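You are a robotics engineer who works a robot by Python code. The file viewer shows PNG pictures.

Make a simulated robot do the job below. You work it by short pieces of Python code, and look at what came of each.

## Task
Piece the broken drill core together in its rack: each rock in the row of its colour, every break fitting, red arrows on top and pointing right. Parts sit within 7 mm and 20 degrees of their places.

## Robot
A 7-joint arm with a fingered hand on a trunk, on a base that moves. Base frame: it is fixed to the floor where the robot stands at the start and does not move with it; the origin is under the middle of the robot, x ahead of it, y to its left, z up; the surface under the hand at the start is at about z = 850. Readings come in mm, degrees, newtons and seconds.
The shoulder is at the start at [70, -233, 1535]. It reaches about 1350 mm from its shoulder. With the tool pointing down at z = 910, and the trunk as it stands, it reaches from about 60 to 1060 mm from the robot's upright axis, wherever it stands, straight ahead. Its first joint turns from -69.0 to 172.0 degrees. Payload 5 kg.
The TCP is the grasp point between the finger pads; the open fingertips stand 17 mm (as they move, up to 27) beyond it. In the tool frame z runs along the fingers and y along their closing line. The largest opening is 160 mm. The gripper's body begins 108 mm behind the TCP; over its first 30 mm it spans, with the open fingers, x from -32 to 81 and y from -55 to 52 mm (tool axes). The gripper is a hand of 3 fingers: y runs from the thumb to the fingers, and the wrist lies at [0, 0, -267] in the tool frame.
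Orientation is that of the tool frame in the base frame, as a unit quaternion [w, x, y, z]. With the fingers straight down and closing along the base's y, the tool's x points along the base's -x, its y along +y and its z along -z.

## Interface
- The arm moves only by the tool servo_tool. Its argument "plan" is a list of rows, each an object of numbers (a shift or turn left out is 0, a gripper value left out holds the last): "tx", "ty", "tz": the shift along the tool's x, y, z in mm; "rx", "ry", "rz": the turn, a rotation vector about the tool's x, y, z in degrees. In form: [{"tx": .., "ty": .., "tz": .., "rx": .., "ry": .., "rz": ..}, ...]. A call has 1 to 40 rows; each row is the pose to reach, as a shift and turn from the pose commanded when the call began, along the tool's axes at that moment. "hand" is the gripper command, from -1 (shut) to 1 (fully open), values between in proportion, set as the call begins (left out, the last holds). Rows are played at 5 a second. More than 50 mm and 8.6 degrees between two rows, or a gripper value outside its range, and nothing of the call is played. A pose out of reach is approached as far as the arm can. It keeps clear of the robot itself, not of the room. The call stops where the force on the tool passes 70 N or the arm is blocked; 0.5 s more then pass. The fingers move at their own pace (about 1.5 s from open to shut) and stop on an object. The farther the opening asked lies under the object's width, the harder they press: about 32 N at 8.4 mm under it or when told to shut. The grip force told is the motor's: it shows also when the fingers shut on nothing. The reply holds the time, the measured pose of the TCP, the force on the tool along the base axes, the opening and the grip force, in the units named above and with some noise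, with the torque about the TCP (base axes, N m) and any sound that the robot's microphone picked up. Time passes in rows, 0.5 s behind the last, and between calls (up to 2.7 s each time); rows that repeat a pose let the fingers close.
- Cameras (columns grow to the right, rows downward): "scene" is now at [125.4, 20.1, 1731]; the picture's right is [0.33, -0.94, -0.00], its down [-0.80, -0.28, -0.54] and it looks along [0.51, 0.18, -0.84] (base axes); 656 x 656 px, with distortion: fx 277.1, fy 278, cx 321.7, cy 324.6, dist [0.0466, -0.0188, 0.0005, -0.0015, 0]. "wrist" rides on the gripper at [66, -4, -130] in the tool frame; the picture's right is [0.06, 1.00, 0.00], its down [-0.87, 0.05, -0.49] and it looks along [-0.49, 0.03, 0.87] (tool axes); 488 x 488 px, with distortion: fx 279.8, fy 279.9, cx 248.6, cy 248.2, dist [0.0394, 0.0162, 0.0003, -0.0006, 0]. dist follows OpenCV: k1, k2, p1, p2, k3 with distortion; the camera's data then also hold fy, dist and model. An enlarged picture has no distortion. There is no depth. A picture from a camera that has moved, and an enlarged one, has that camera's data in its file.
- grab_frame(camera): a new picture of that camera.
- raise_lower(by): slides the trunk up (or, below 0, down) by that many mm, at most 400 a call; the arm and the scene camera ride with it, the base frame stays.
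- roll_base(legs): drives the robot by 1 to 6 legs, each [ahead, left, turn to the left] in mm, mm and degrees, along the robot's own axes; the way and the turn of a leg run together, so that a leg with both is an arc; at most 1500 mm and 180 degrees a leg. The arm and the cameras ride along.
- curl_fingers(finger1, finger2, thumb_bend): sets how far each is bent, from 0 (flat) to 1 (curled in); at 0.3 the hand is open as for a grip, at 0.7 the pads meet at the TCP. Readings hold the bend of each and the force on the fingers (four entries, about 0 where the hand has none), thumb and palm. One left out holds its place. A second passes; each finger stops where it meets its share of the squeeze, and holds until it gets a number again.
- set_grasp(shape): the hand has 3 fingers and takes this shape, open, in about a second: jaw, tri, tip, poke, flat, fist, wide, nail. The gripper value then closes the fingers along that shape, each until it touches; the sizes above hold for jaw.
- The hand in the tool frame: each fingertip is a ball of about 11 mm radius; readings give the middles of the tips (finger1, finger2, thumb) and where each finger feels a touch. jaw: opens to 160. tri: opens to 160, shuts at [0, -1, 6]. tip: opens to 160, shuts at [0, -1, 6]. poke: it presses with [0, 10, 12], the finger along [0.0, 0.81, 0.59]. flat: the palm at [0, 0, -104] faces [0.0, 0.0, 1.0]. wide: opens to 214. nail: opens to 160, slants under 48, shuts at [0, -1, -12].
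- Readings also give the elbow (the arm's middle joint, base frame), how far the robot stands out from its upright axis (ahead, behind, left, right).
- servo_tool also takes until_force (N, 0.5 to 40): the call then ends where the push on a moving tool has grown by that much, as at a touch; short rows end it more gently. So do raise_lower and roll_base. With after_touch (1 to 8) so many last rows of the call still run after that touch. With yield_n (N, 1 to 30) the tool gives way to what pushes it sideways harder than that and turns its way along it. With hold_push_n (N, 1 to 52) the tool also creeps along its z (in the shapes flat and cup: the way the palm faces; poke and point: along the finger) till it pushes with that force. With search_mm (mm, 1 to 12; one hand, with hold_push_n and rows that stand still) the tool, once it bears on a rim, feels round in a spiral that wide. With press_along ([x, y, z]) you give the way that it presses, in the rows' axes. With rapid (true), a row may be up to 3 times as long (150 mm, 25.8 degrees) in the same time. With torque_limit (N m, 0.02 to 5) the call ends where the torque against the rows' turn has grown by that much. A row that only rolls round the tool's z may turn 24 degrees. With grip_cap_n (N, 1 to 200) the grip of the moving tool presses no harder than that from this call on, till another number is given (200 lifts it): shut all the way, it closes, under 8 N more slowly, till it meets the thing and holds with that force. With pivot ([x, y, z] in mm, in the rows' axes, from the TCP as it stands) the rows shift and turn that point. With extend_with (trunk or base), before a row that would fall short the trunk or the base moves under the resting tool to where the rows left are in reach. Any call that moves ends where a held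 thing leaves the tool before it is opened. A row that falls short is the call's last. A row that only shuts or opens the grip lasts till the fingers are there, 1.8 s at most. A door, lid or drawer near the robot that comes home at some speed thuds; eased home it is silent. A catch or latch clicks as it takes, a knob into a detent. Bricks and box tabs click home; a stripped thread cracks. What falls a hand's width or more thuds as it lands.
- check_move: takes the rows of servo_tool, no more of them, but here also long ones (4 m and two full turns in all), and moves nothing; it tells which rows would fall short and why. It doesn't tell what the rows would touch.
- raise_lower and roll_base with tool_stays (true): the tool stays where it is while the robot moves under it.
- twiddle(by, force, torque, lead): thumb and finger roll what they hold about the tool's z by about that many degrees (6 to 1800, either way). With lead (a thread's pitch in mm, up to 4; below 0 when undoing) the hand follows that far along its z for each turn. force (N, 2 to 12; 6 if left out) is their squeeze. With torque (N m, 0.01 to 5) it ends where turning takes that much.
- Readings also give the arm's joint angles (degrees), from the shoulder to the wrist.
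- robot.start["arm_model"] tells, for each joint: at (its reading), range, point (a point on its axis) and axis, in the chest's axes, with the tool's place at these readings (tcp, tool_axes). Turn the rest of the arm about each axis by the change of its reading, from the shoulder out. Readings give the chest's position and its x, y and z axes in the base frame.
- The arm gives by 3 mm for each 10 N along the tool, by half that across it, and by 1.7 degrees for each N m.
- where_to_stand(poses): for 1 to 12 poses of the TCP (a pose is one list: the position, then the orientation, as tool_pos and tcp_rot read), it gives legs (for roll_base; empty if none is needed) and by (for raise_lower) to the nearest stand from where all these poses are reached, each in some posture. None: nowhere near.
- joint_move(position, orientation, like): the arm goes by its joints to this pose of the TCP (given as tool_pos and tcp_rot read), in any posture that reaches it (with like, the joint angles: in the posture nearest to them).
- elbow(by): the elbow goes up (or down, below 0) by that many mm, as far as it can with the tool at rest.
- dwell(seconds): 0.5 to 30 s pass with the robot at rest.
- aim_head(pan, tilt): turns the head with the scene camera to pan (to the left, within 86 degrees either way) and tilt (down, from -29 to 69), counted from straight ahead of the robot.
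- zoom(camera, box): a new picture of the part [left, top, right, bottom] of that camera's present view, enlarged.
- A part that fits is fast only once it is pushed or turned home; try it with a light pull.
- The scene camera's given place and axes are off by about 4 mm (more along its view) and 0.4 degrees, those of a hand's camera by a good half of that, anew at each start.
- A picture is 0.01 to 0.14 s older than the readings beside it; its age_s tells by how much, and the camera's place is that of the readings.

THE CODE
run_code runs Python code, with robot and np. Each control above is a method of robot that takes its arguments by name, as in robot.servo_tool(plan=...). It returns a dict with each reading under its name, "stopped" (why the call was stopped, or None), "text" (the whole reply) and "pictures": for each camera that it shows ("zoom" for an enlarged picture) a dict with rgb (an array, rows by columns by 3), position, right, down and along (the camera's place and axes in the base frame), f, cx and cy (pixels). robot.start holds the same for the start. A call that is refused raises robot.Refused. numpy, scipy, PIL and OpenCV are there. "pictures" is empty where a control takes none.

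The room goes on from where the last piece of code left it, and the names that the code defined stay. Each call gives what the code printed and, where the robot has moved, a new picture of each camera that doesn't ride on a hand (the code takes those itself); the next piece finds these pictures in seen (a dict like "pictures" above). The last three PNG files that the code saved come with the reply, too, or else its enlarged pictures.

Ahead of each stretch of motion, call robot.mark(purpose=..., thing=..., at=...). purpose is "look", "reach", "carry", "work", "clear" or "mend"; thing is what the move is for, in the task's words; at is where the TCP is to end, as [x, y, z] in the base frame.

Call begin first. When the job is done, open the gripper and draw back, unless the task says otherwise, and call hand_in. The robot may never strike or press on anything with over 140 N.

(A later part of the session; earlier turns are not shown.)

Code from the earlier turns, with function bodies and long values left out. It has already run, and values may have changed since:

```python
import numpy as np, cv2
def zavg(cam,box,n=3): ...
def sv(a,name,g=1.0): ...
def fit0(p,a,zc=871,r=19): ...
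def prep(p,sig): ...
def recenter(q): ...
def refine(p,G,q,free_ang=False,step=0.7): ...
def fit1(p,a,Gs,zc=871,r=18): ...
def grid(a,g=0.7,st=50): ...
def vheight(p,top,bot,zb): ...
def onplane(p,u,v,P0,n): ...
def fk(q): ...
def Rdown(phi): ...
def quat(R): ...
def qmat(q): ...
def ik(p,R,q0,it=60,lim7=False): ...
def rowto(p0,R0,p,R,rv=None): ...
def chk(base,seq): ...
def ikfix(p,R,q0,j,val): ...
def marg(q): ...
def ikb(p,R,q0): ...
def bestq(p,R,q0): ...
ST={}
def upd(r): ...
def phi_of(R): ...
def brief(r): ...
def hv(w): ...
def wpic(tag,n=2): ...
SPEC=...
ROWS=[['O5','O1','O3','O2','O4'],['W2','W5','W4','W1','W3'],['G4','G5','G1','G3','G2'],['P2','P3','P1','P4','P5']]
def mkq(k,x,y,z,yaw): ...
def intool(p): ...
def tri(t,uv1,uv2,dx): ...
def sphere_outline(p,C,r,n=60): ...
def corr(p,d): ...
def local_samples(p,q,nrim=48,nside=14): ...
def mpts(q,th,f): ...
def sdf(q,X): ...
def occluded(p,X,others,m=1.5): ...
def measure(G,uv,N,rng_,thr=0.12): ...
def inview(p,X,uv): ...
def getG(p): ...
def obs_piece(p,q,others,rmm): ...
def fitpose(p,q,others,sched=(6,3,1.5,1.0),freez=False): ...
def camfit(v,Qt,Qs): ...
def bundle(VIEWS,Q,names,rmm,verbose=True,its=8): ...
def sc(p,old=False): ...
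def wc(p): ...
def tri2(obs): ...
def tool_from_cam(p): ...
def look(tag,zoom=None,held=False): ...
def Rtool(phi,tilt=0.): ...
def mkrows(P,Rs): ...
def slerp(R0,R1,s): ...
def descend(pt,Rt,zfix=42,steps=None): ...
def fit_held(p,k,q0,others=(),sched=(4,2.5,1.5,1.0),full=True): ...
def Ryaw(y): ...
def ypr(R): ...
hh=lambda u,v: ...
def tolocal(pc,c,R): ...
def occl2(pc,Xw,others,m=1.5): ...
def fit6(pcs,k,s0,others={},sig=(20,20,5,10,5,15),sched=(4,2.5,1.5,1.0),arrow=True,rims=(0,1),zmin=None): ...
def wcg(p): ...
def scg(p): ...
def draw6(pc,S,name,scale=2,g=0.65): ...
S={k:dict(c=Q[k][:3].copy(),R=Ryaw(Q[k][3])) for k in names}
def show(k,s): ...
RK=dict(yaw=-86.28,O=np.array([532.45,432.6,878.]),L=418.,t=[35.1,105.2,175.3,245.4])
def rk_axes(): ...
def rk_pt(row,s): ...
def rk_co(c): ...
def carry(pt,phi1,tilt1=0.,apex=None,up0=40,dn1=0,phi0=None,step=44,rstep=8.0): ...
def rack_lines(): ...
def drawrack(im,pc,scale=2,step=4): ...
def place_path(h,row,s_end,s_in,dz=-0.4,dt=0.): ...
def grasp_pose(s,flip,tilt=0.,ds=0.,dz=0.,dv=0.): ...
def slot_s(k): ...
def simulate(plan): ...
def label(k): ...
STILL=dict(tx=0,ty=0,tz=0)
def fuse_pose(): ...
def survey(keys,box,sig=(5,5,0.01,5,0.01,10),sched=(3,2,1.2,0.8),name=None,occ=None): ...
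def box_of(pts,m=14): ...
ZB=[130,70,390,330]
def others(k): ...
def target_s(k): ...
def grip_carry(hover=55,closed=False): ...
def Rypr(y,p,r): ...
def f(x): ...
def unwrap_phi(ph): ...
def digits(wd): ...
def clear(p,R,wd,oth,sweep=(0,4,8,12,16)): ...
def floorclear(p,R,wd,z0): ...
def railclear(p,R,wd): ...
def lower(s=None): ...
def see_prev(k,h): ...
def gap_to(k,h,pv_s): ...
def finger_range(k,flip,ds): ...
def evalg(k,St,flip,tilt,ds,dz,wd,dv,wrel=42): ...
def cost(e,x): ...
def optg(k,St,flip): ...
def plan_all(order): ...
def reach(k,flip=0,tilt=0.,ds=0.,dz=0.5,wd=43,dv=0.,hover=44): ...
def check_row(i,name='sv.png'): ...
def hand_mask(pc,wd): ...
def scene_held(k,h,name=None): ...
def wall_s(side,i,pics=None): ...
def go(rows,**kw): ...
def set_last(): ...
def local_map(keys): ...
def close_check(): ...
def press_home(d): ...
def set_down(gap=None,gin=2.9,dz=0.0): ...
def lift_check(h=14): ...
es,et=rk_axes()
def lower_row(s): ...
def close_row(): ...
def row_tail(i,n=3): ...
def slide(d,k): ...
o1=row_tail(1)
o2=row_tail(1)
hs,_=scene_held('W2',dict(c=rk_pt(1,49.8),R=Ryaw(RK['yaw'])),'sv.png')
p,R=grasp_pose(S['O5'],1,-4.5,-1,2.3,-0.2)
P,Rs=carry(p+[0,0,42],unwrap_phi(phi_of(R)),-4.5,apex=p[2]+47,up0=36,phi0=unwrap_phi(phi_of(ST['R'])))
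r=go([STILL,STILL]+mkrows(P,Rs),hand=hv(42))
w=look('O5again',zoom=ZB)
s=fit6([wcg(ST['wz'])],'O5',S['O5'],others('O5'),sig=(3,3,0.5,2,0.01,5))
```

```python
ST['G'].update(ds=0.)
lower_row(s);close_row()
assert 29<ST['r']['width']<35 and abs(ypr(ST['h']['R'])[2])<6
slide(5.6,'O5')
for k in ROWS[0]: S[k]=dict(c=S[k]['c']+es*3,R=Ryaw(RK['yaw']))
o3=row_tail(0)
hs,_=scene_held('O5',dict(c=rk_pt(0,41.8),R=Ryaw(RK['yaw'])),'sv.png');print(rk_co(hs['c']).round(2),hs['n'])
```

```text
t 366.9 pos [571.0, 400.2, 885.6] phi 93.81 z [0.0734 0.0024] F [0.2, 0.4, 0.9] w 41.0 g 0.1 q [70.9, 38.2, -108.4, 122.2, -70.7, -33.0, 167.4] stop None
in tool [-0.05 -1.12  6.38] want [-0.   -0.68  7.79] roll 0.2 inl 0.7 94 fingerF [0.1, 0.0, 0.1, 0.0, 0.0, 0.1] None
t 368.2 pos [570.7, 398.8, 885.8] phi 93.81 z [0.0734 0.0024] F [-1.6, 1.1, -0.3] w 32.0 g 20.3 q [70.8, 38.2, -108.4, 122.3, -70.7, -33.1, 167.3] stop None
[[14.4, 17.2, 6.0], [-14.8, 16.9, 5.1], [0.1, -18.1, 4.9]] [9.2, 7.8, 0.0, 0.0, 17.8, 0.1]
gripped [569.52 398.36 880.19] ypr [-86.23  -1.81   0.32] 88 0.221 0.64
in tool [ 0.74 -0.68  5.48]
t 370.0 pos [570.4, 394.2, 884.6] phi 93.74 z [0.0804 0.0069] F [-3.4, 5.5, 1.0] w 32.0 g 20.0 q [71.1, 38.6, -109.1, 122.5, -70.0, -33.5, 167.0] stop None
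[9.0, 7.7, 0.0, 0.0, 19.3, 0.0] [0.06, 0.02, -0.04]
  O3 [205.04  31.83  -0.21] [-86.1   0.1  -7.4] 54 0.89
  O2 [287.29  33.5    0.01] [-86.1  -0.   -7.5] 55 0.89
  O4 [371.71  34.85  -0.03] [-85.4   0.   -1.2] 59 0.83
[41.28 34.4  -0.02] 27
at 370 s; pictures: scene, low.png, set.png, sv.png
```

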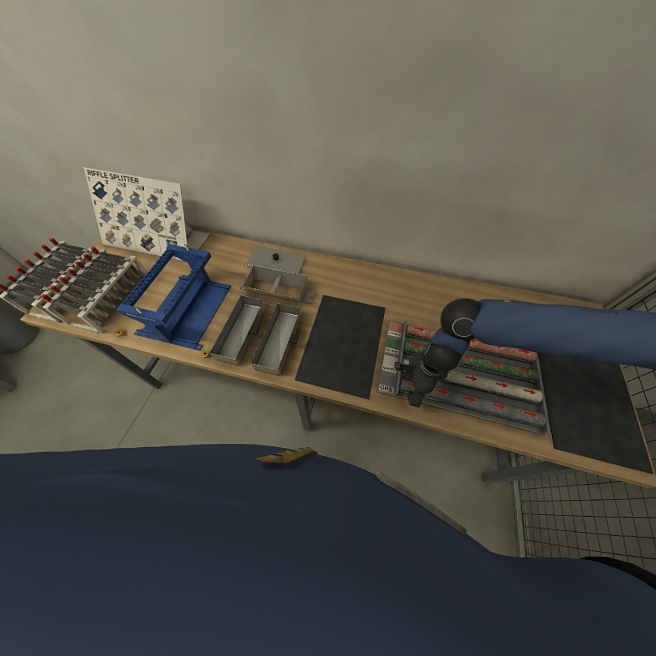

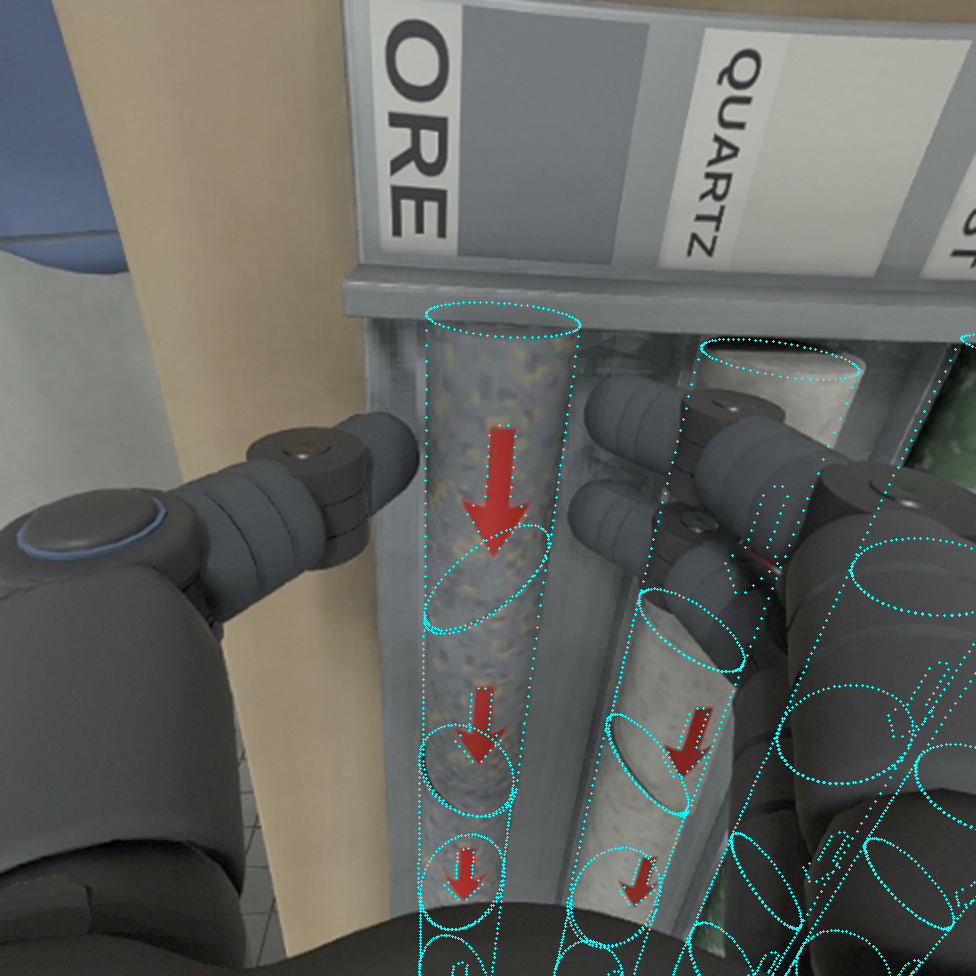

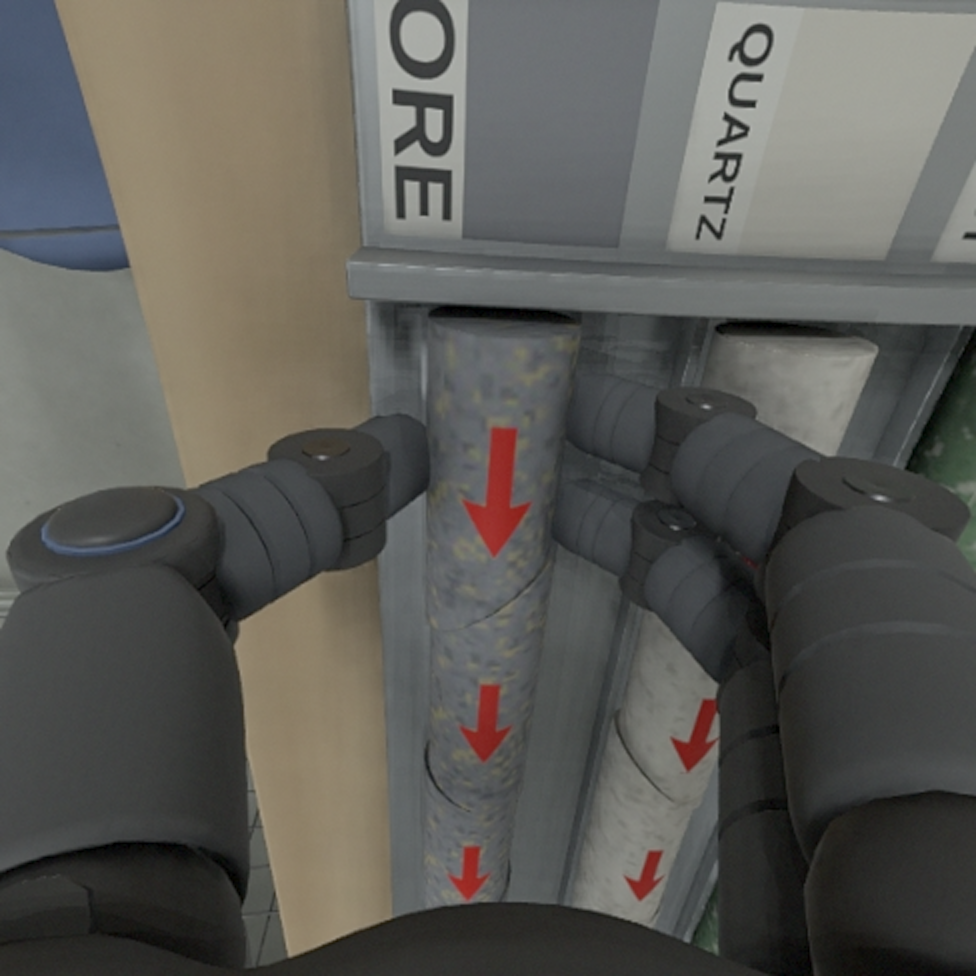

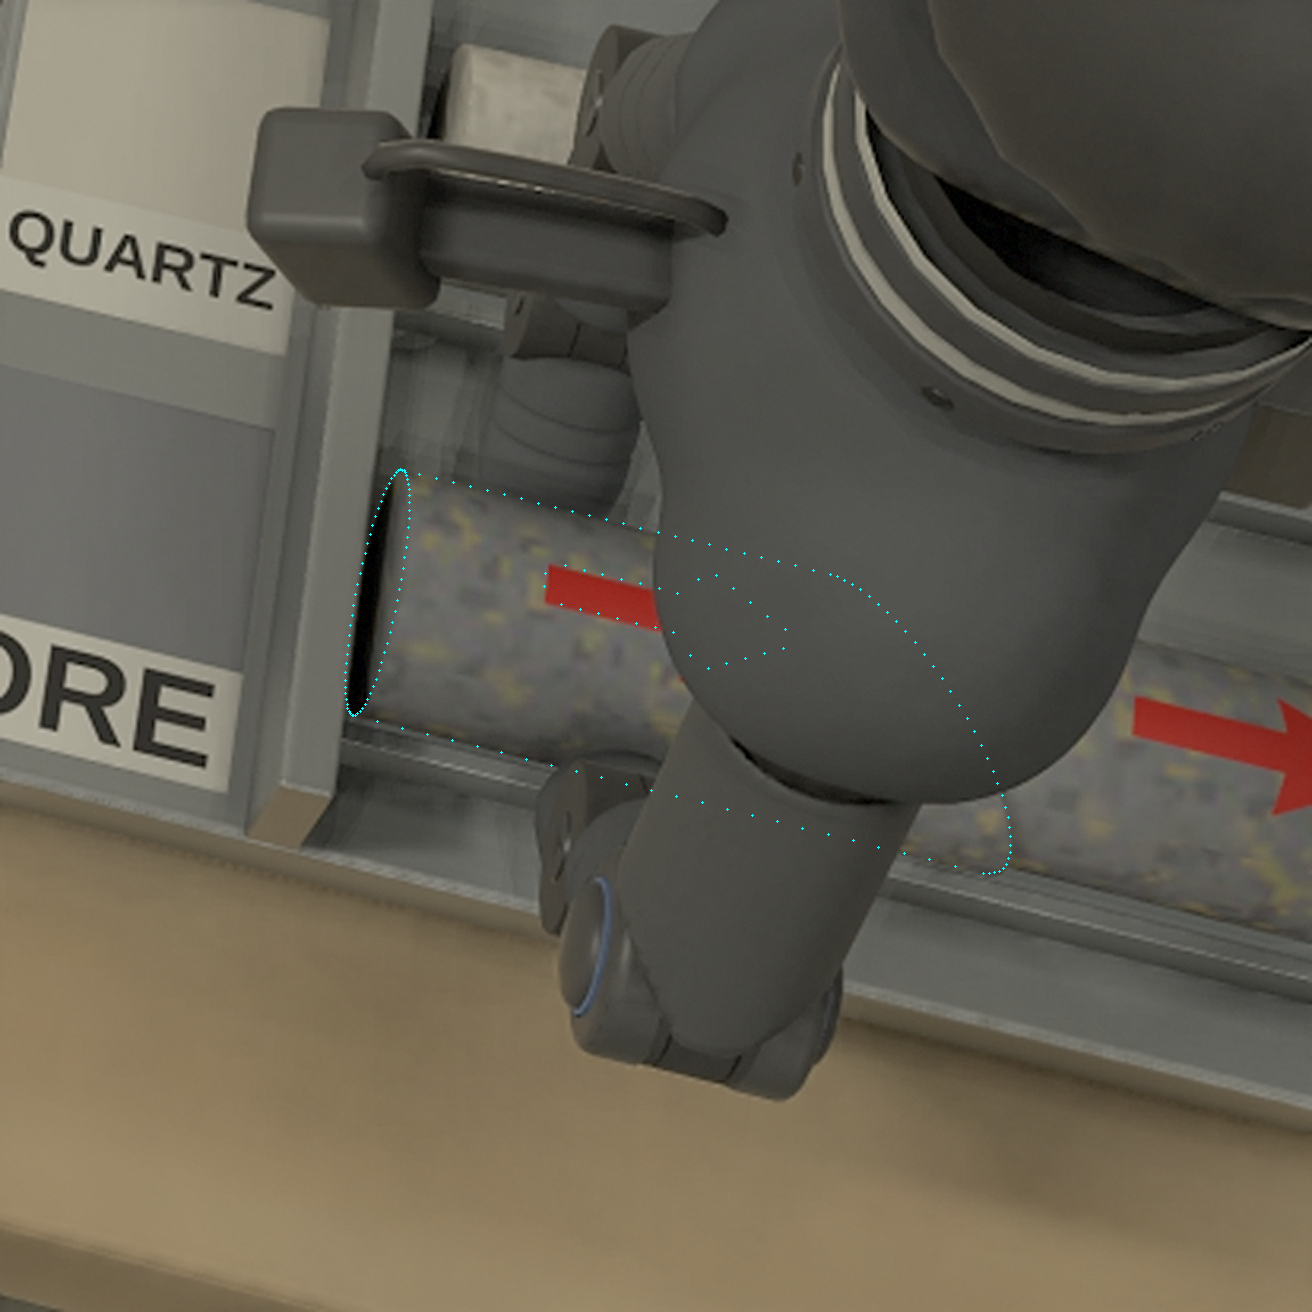

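```python
p=zavg('scene',box_of([rk_pt(0,140),rk_pt(0,425)],8),3);sv(cv2.resize(p['rgb'],None,fx=2,fy=2,interpolation=cv2.INTER_CUBIC),'sv.png',0.7)
z=robot.zoom(camera='wrist',box=[170,320,310,460])['pictures']['zoom'];sv(cv2.resize(z['rgb'],None,fx=2,fy=2,interpolation=cv2.INTER_CUBIC),'z.png',0.7)
```

```text
at 370 s; pictures: sv.png, z.png
```

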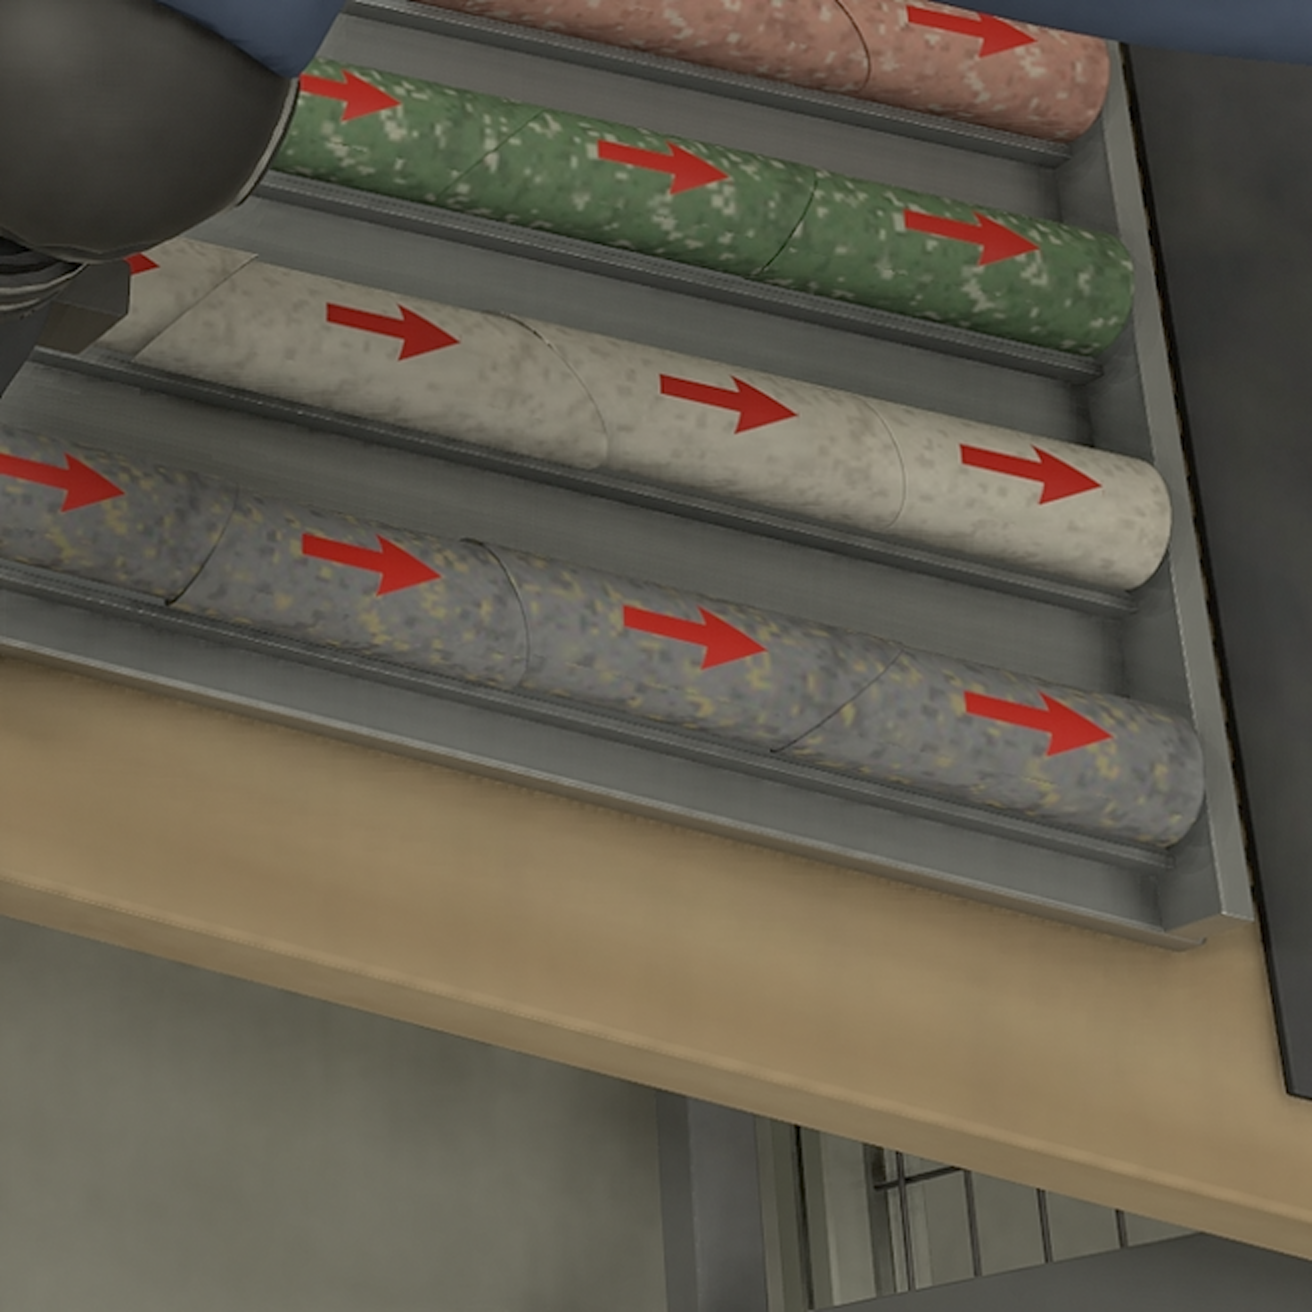

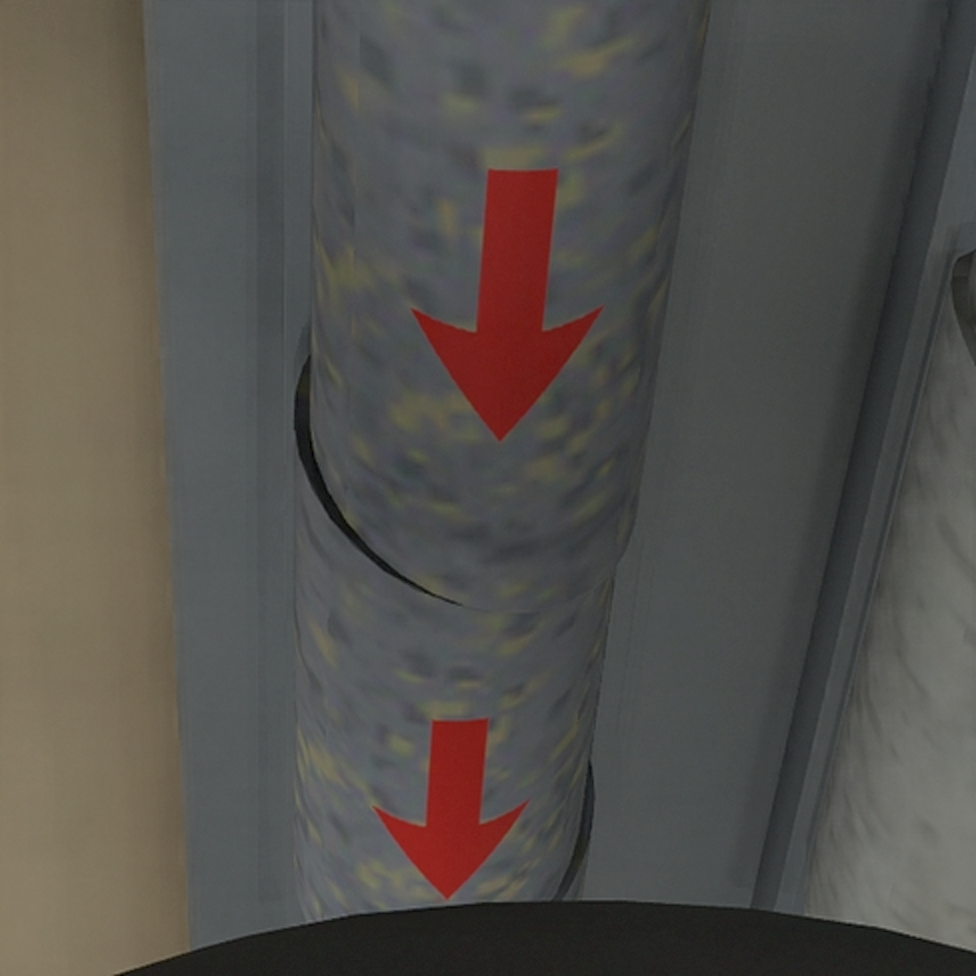

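```python
for k,i,s_ in [('O4',0,372),('O2',0,287.3),('O3',0,205),('W3',1,377.7),('G2',2,370)]:
    S[k]=dict(c=rk_pt(i,s_),R=Ryaw(RK['yaw']))
    pts=[S[k]['c']+es*d for d in(-55,55)]
    o=survey([k],box_of(pts,4),sig=(2,1,0.01,1,0.01,3),sched=(2.5,1.5,1,0.8))
    print(k,rk_co(o[k]['c']).round(2),ypr(o[k]['R']).round(1),o[k]['n'],round(o[k]['inl'],2))
```

```text
O4 [371.82  34.79  -0.01] [-85.7   0.   -0.9] 62 0.84
O2 [287.28  35.69  -0.  ] [-86.2  -0.    0. ] 49 0.96
O3 [204.96  34.02  -0.  ] [-86.2  -0.    0.4] 58 0.86
W3 [378.11 106.2    0.  ] [-86.2  -0.    0.3] 69 0.97
G2 [370.45 175.57   0.  ] [-86.4  -0.    0.2] 72 0.92
at 370 s; pictures: 979_zoom.png, 981_zoom.png, 982_zoom.png
```

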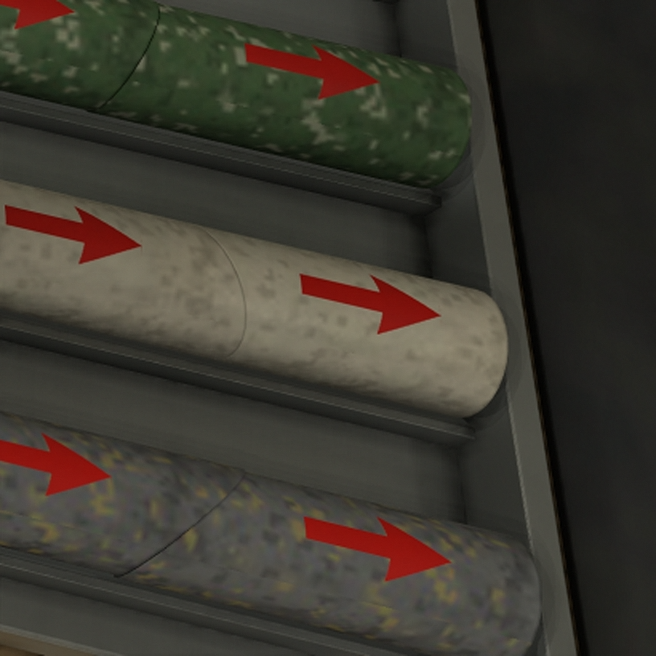

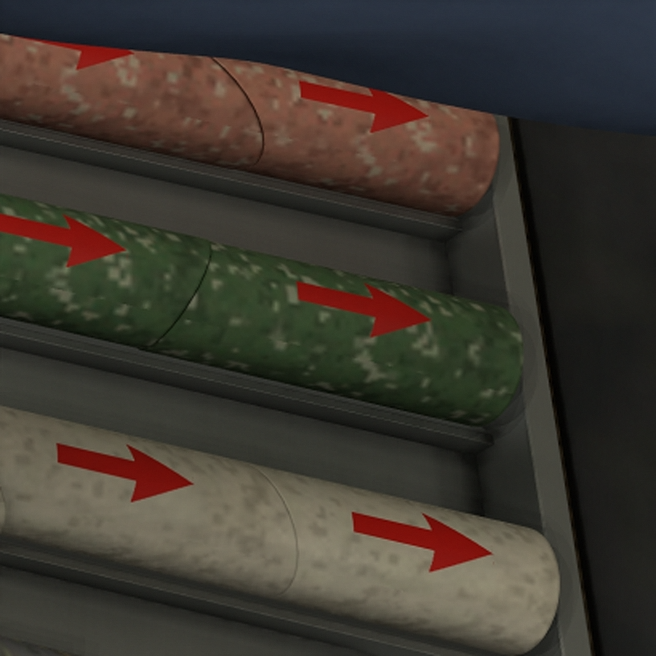

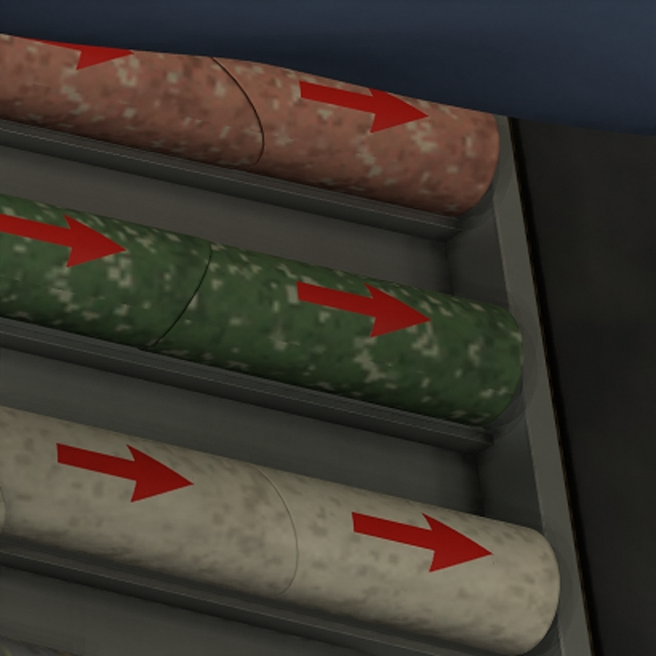

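```python
slide(1.3,'O5')
p0,R0=ST['p'],ST['R']
off=[(0,0,4),(0,0,14),(0,0,32),(4,-3,56),(18,-12,84),(42,-26,112),(72,-42,136),(100,-55,153),(120,-63,162),(128,-66,165)]
P=[p0+np.array(o,float) for o in off]
robot.mark(purpose='clear',thing=label('O5'),at=P[-1].round(1).tolist())
r=go([STILL,STILL]+mkrows(P,[R0]*len(P)),hand=hv(42))
for k,s_ in zip(ROWS[0],(42.3,124.3,206,288.3,372.8)): S[k]=dict(c=rk_pt(0,s_),R=Ryaw(RK['yaw']))
for i in (3,2,1,0):
    for k in ROWS[i]:
        s0=dict(c=rk_pt(i,rk_co(S[k]['c'])[0]),R=Ryaw(RK['yaw']));S[k]=s0
        o=survey([k],box_of([s0['c']+es*d for d in(-55,55)],4),sig=(2,1,0.01,1,0.01,3),sched=(2.5,1.5,1,0.8))
        nom=sum(SPEC[q][2] for q in ROWS[i][:ROWS[i].index(k)])+SPEC[k][2]/2
        if k in o:
            c=rk_co(o[k]['c']);a=ypr(o[k]['R']);print(k,'from centred place: along %.1f across %.1f'%(c[0]-nom-4,c[1]-RK['t'][i]),'yaw %.1f roll %.1f'%(a[0]-RK['yaw'],a[2]),o[k]['n'],round(o[k]['inl'],2))
        else: print(k,'hidden')
pts=[rk_pt(0,-70),rk_pt(0,430),rk_pt(3,-70),rk_pt(3,430)]
p=zavg('scene',box_of(pts,10),2);sv(cv2.resize(p['rgb'],None,fx=2,fy=2,interpolation=cv2.INTER_CUBIC),'all.png',0.7)
w=robot.grab_frame(camera='wrist')['pictures']['wrist'];sv(cv2.resize(w['rgb'],None,fx=2,fy=2,interpolation=cv2.INTER_CUBIC),'w.png',0.7)
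```

```text
t 370.8 pos [570.0, 393.8, 886.3] phi 93.73 z [0.0777 0.0039] F [-3.7, 6.1, -0.6] w 32.0 g 19.5 q [71.3, 38.8, -109.2, 122.6, -69.9, -33.4, 166.9] stop None
[8.9, 7.7, 0.0, 0.0, 19.0, 0.0] [0.03, 0.04, -0.02]
t 375.6 pos [698.7, 327.9, 1051.2] phi 93.89 z [0.0791 0.0027] F [0.1, -0.5, 0.2] w 42.2 g 0.0 q [92.4, 44.6, -109.6, 120.6, -72.5, -12.1, 160.3] stop None
P2 from centred place: along -1.6 across -0.2 yaw 0.1 roll 0.5 38 0.95
P3 from centred place: along -0.9 across -0.9 yaw 0.1 roll -1.9 40 0.78
P1 hidden
P4 from centred place: along -0.1 across -0.7 yaw 0.1 roll -0.7 39 0.95
P5 from centred place: along 0.7 across -0.1 yaw 0.1 roll 0.2 56 0.91
G4 from centred place: along -3.2 across -0.2 yaw 0.2 roll 0.3 66 0.82
G5 from centred place: along -2.3 across 0.1 yaw 0.2 roll 0.3 52 0.96
G1 from centred place: along -2.2 across 0.7 yaw 0.1 roll 0.2 52 0.94
G3 from centred place: along -1.8 across 0.9 yaw 0.2 roll 0.4 53 0.98
G2 from centred place: along -1.3 across 0.3 yaw -0.1 roll 0.1 71 0.93
W2 from centred place: along 1.0 across 0.5 yaw 0.5 roll 0.5 82 0.89
W5 from centred place: along 1.2 across 0.9 yaw 0.2 roll 1.1 52 0.77
W4 from centred place: along -0.1 across -1.0 yaw 0.1 roll 0.4 61 0.98
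W1 from centred place: along -1.3 across 0.9 yaw 0.2 roll 0.3 49 0.9
W3 from centred place: along -1.0 across 1.0 yaw 0.2 roll 0.2 70 0.97
O5 from centred place: along 1.4 across -1.1 yaw -0.2 roll 0.7 87 0.79
O1 from centred place: along 0.4 across 0.8 yaw -0.0 roll 0.6 52 0.98
O3 from centred place: along -0.1 across -0.9 yaw 0.1 roll 0.3 44 0.89
O2 from centred place: along -0.3 across 0.7 yaw 0.1 roll 0.1 49 0.92
O4 from centred place: along -1.2 across -0.9 yaw 0.7 roll -1.3 68 0.78
at 376 s; pictures: scene, set.png, all.png, w.png
```

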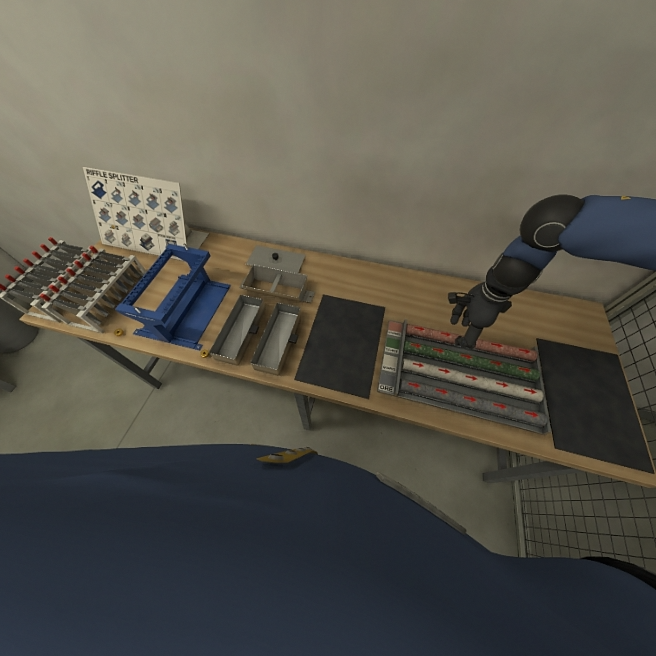

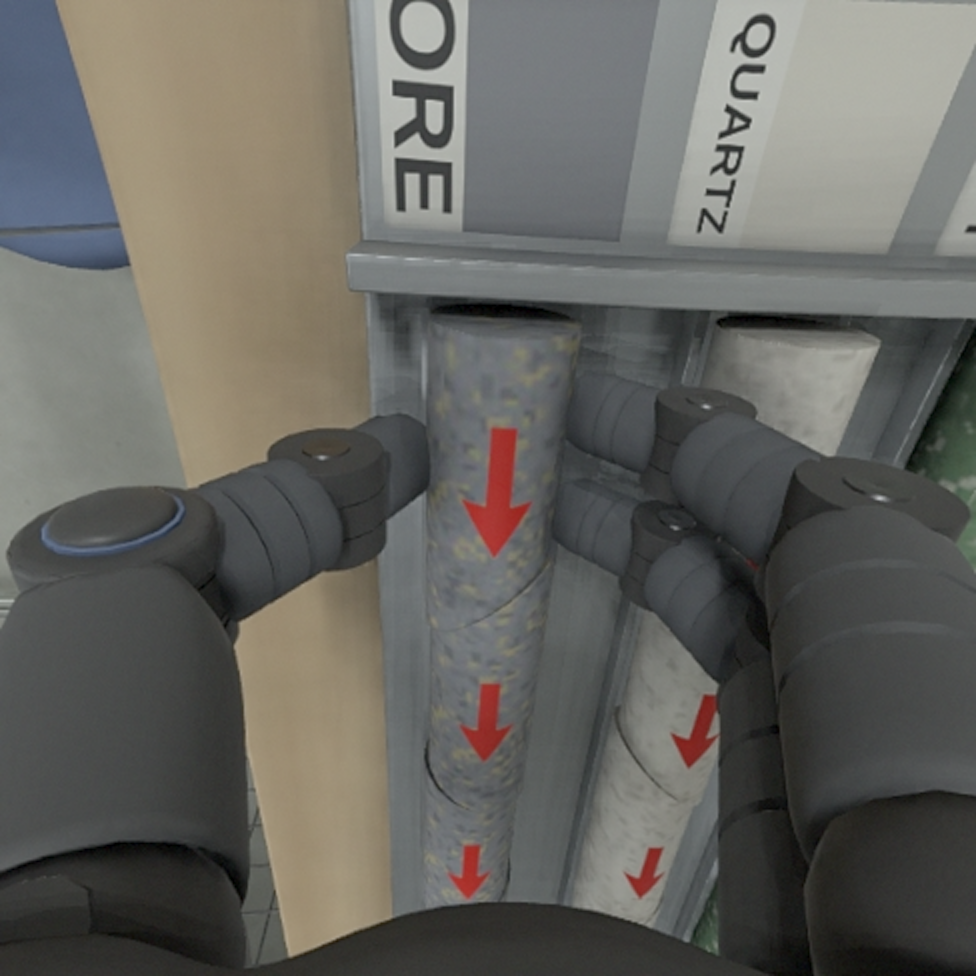

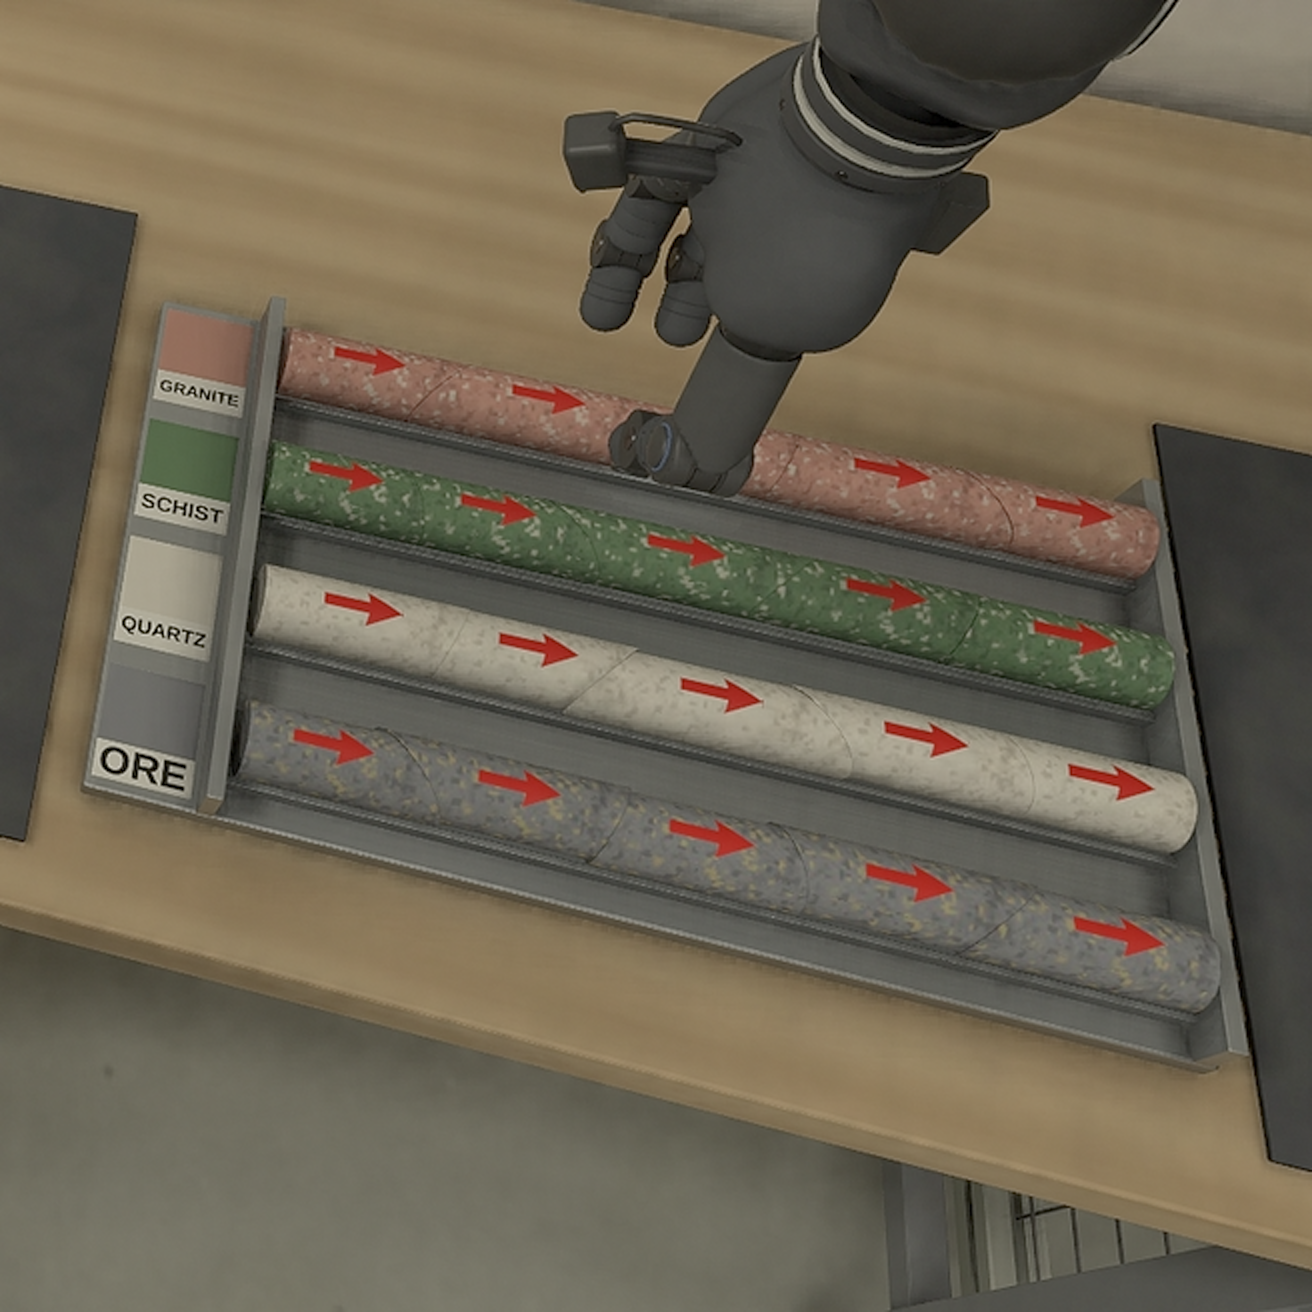

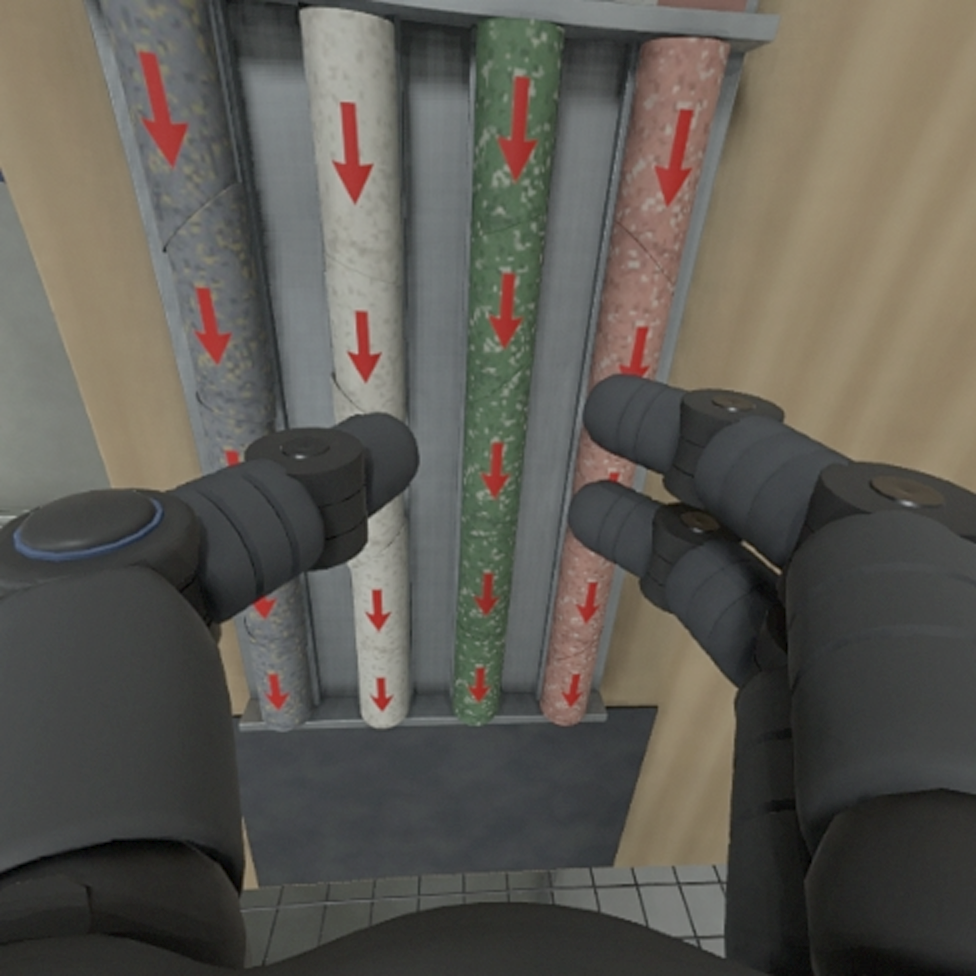

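Request:
hand_in()

```text
Handed in.
```

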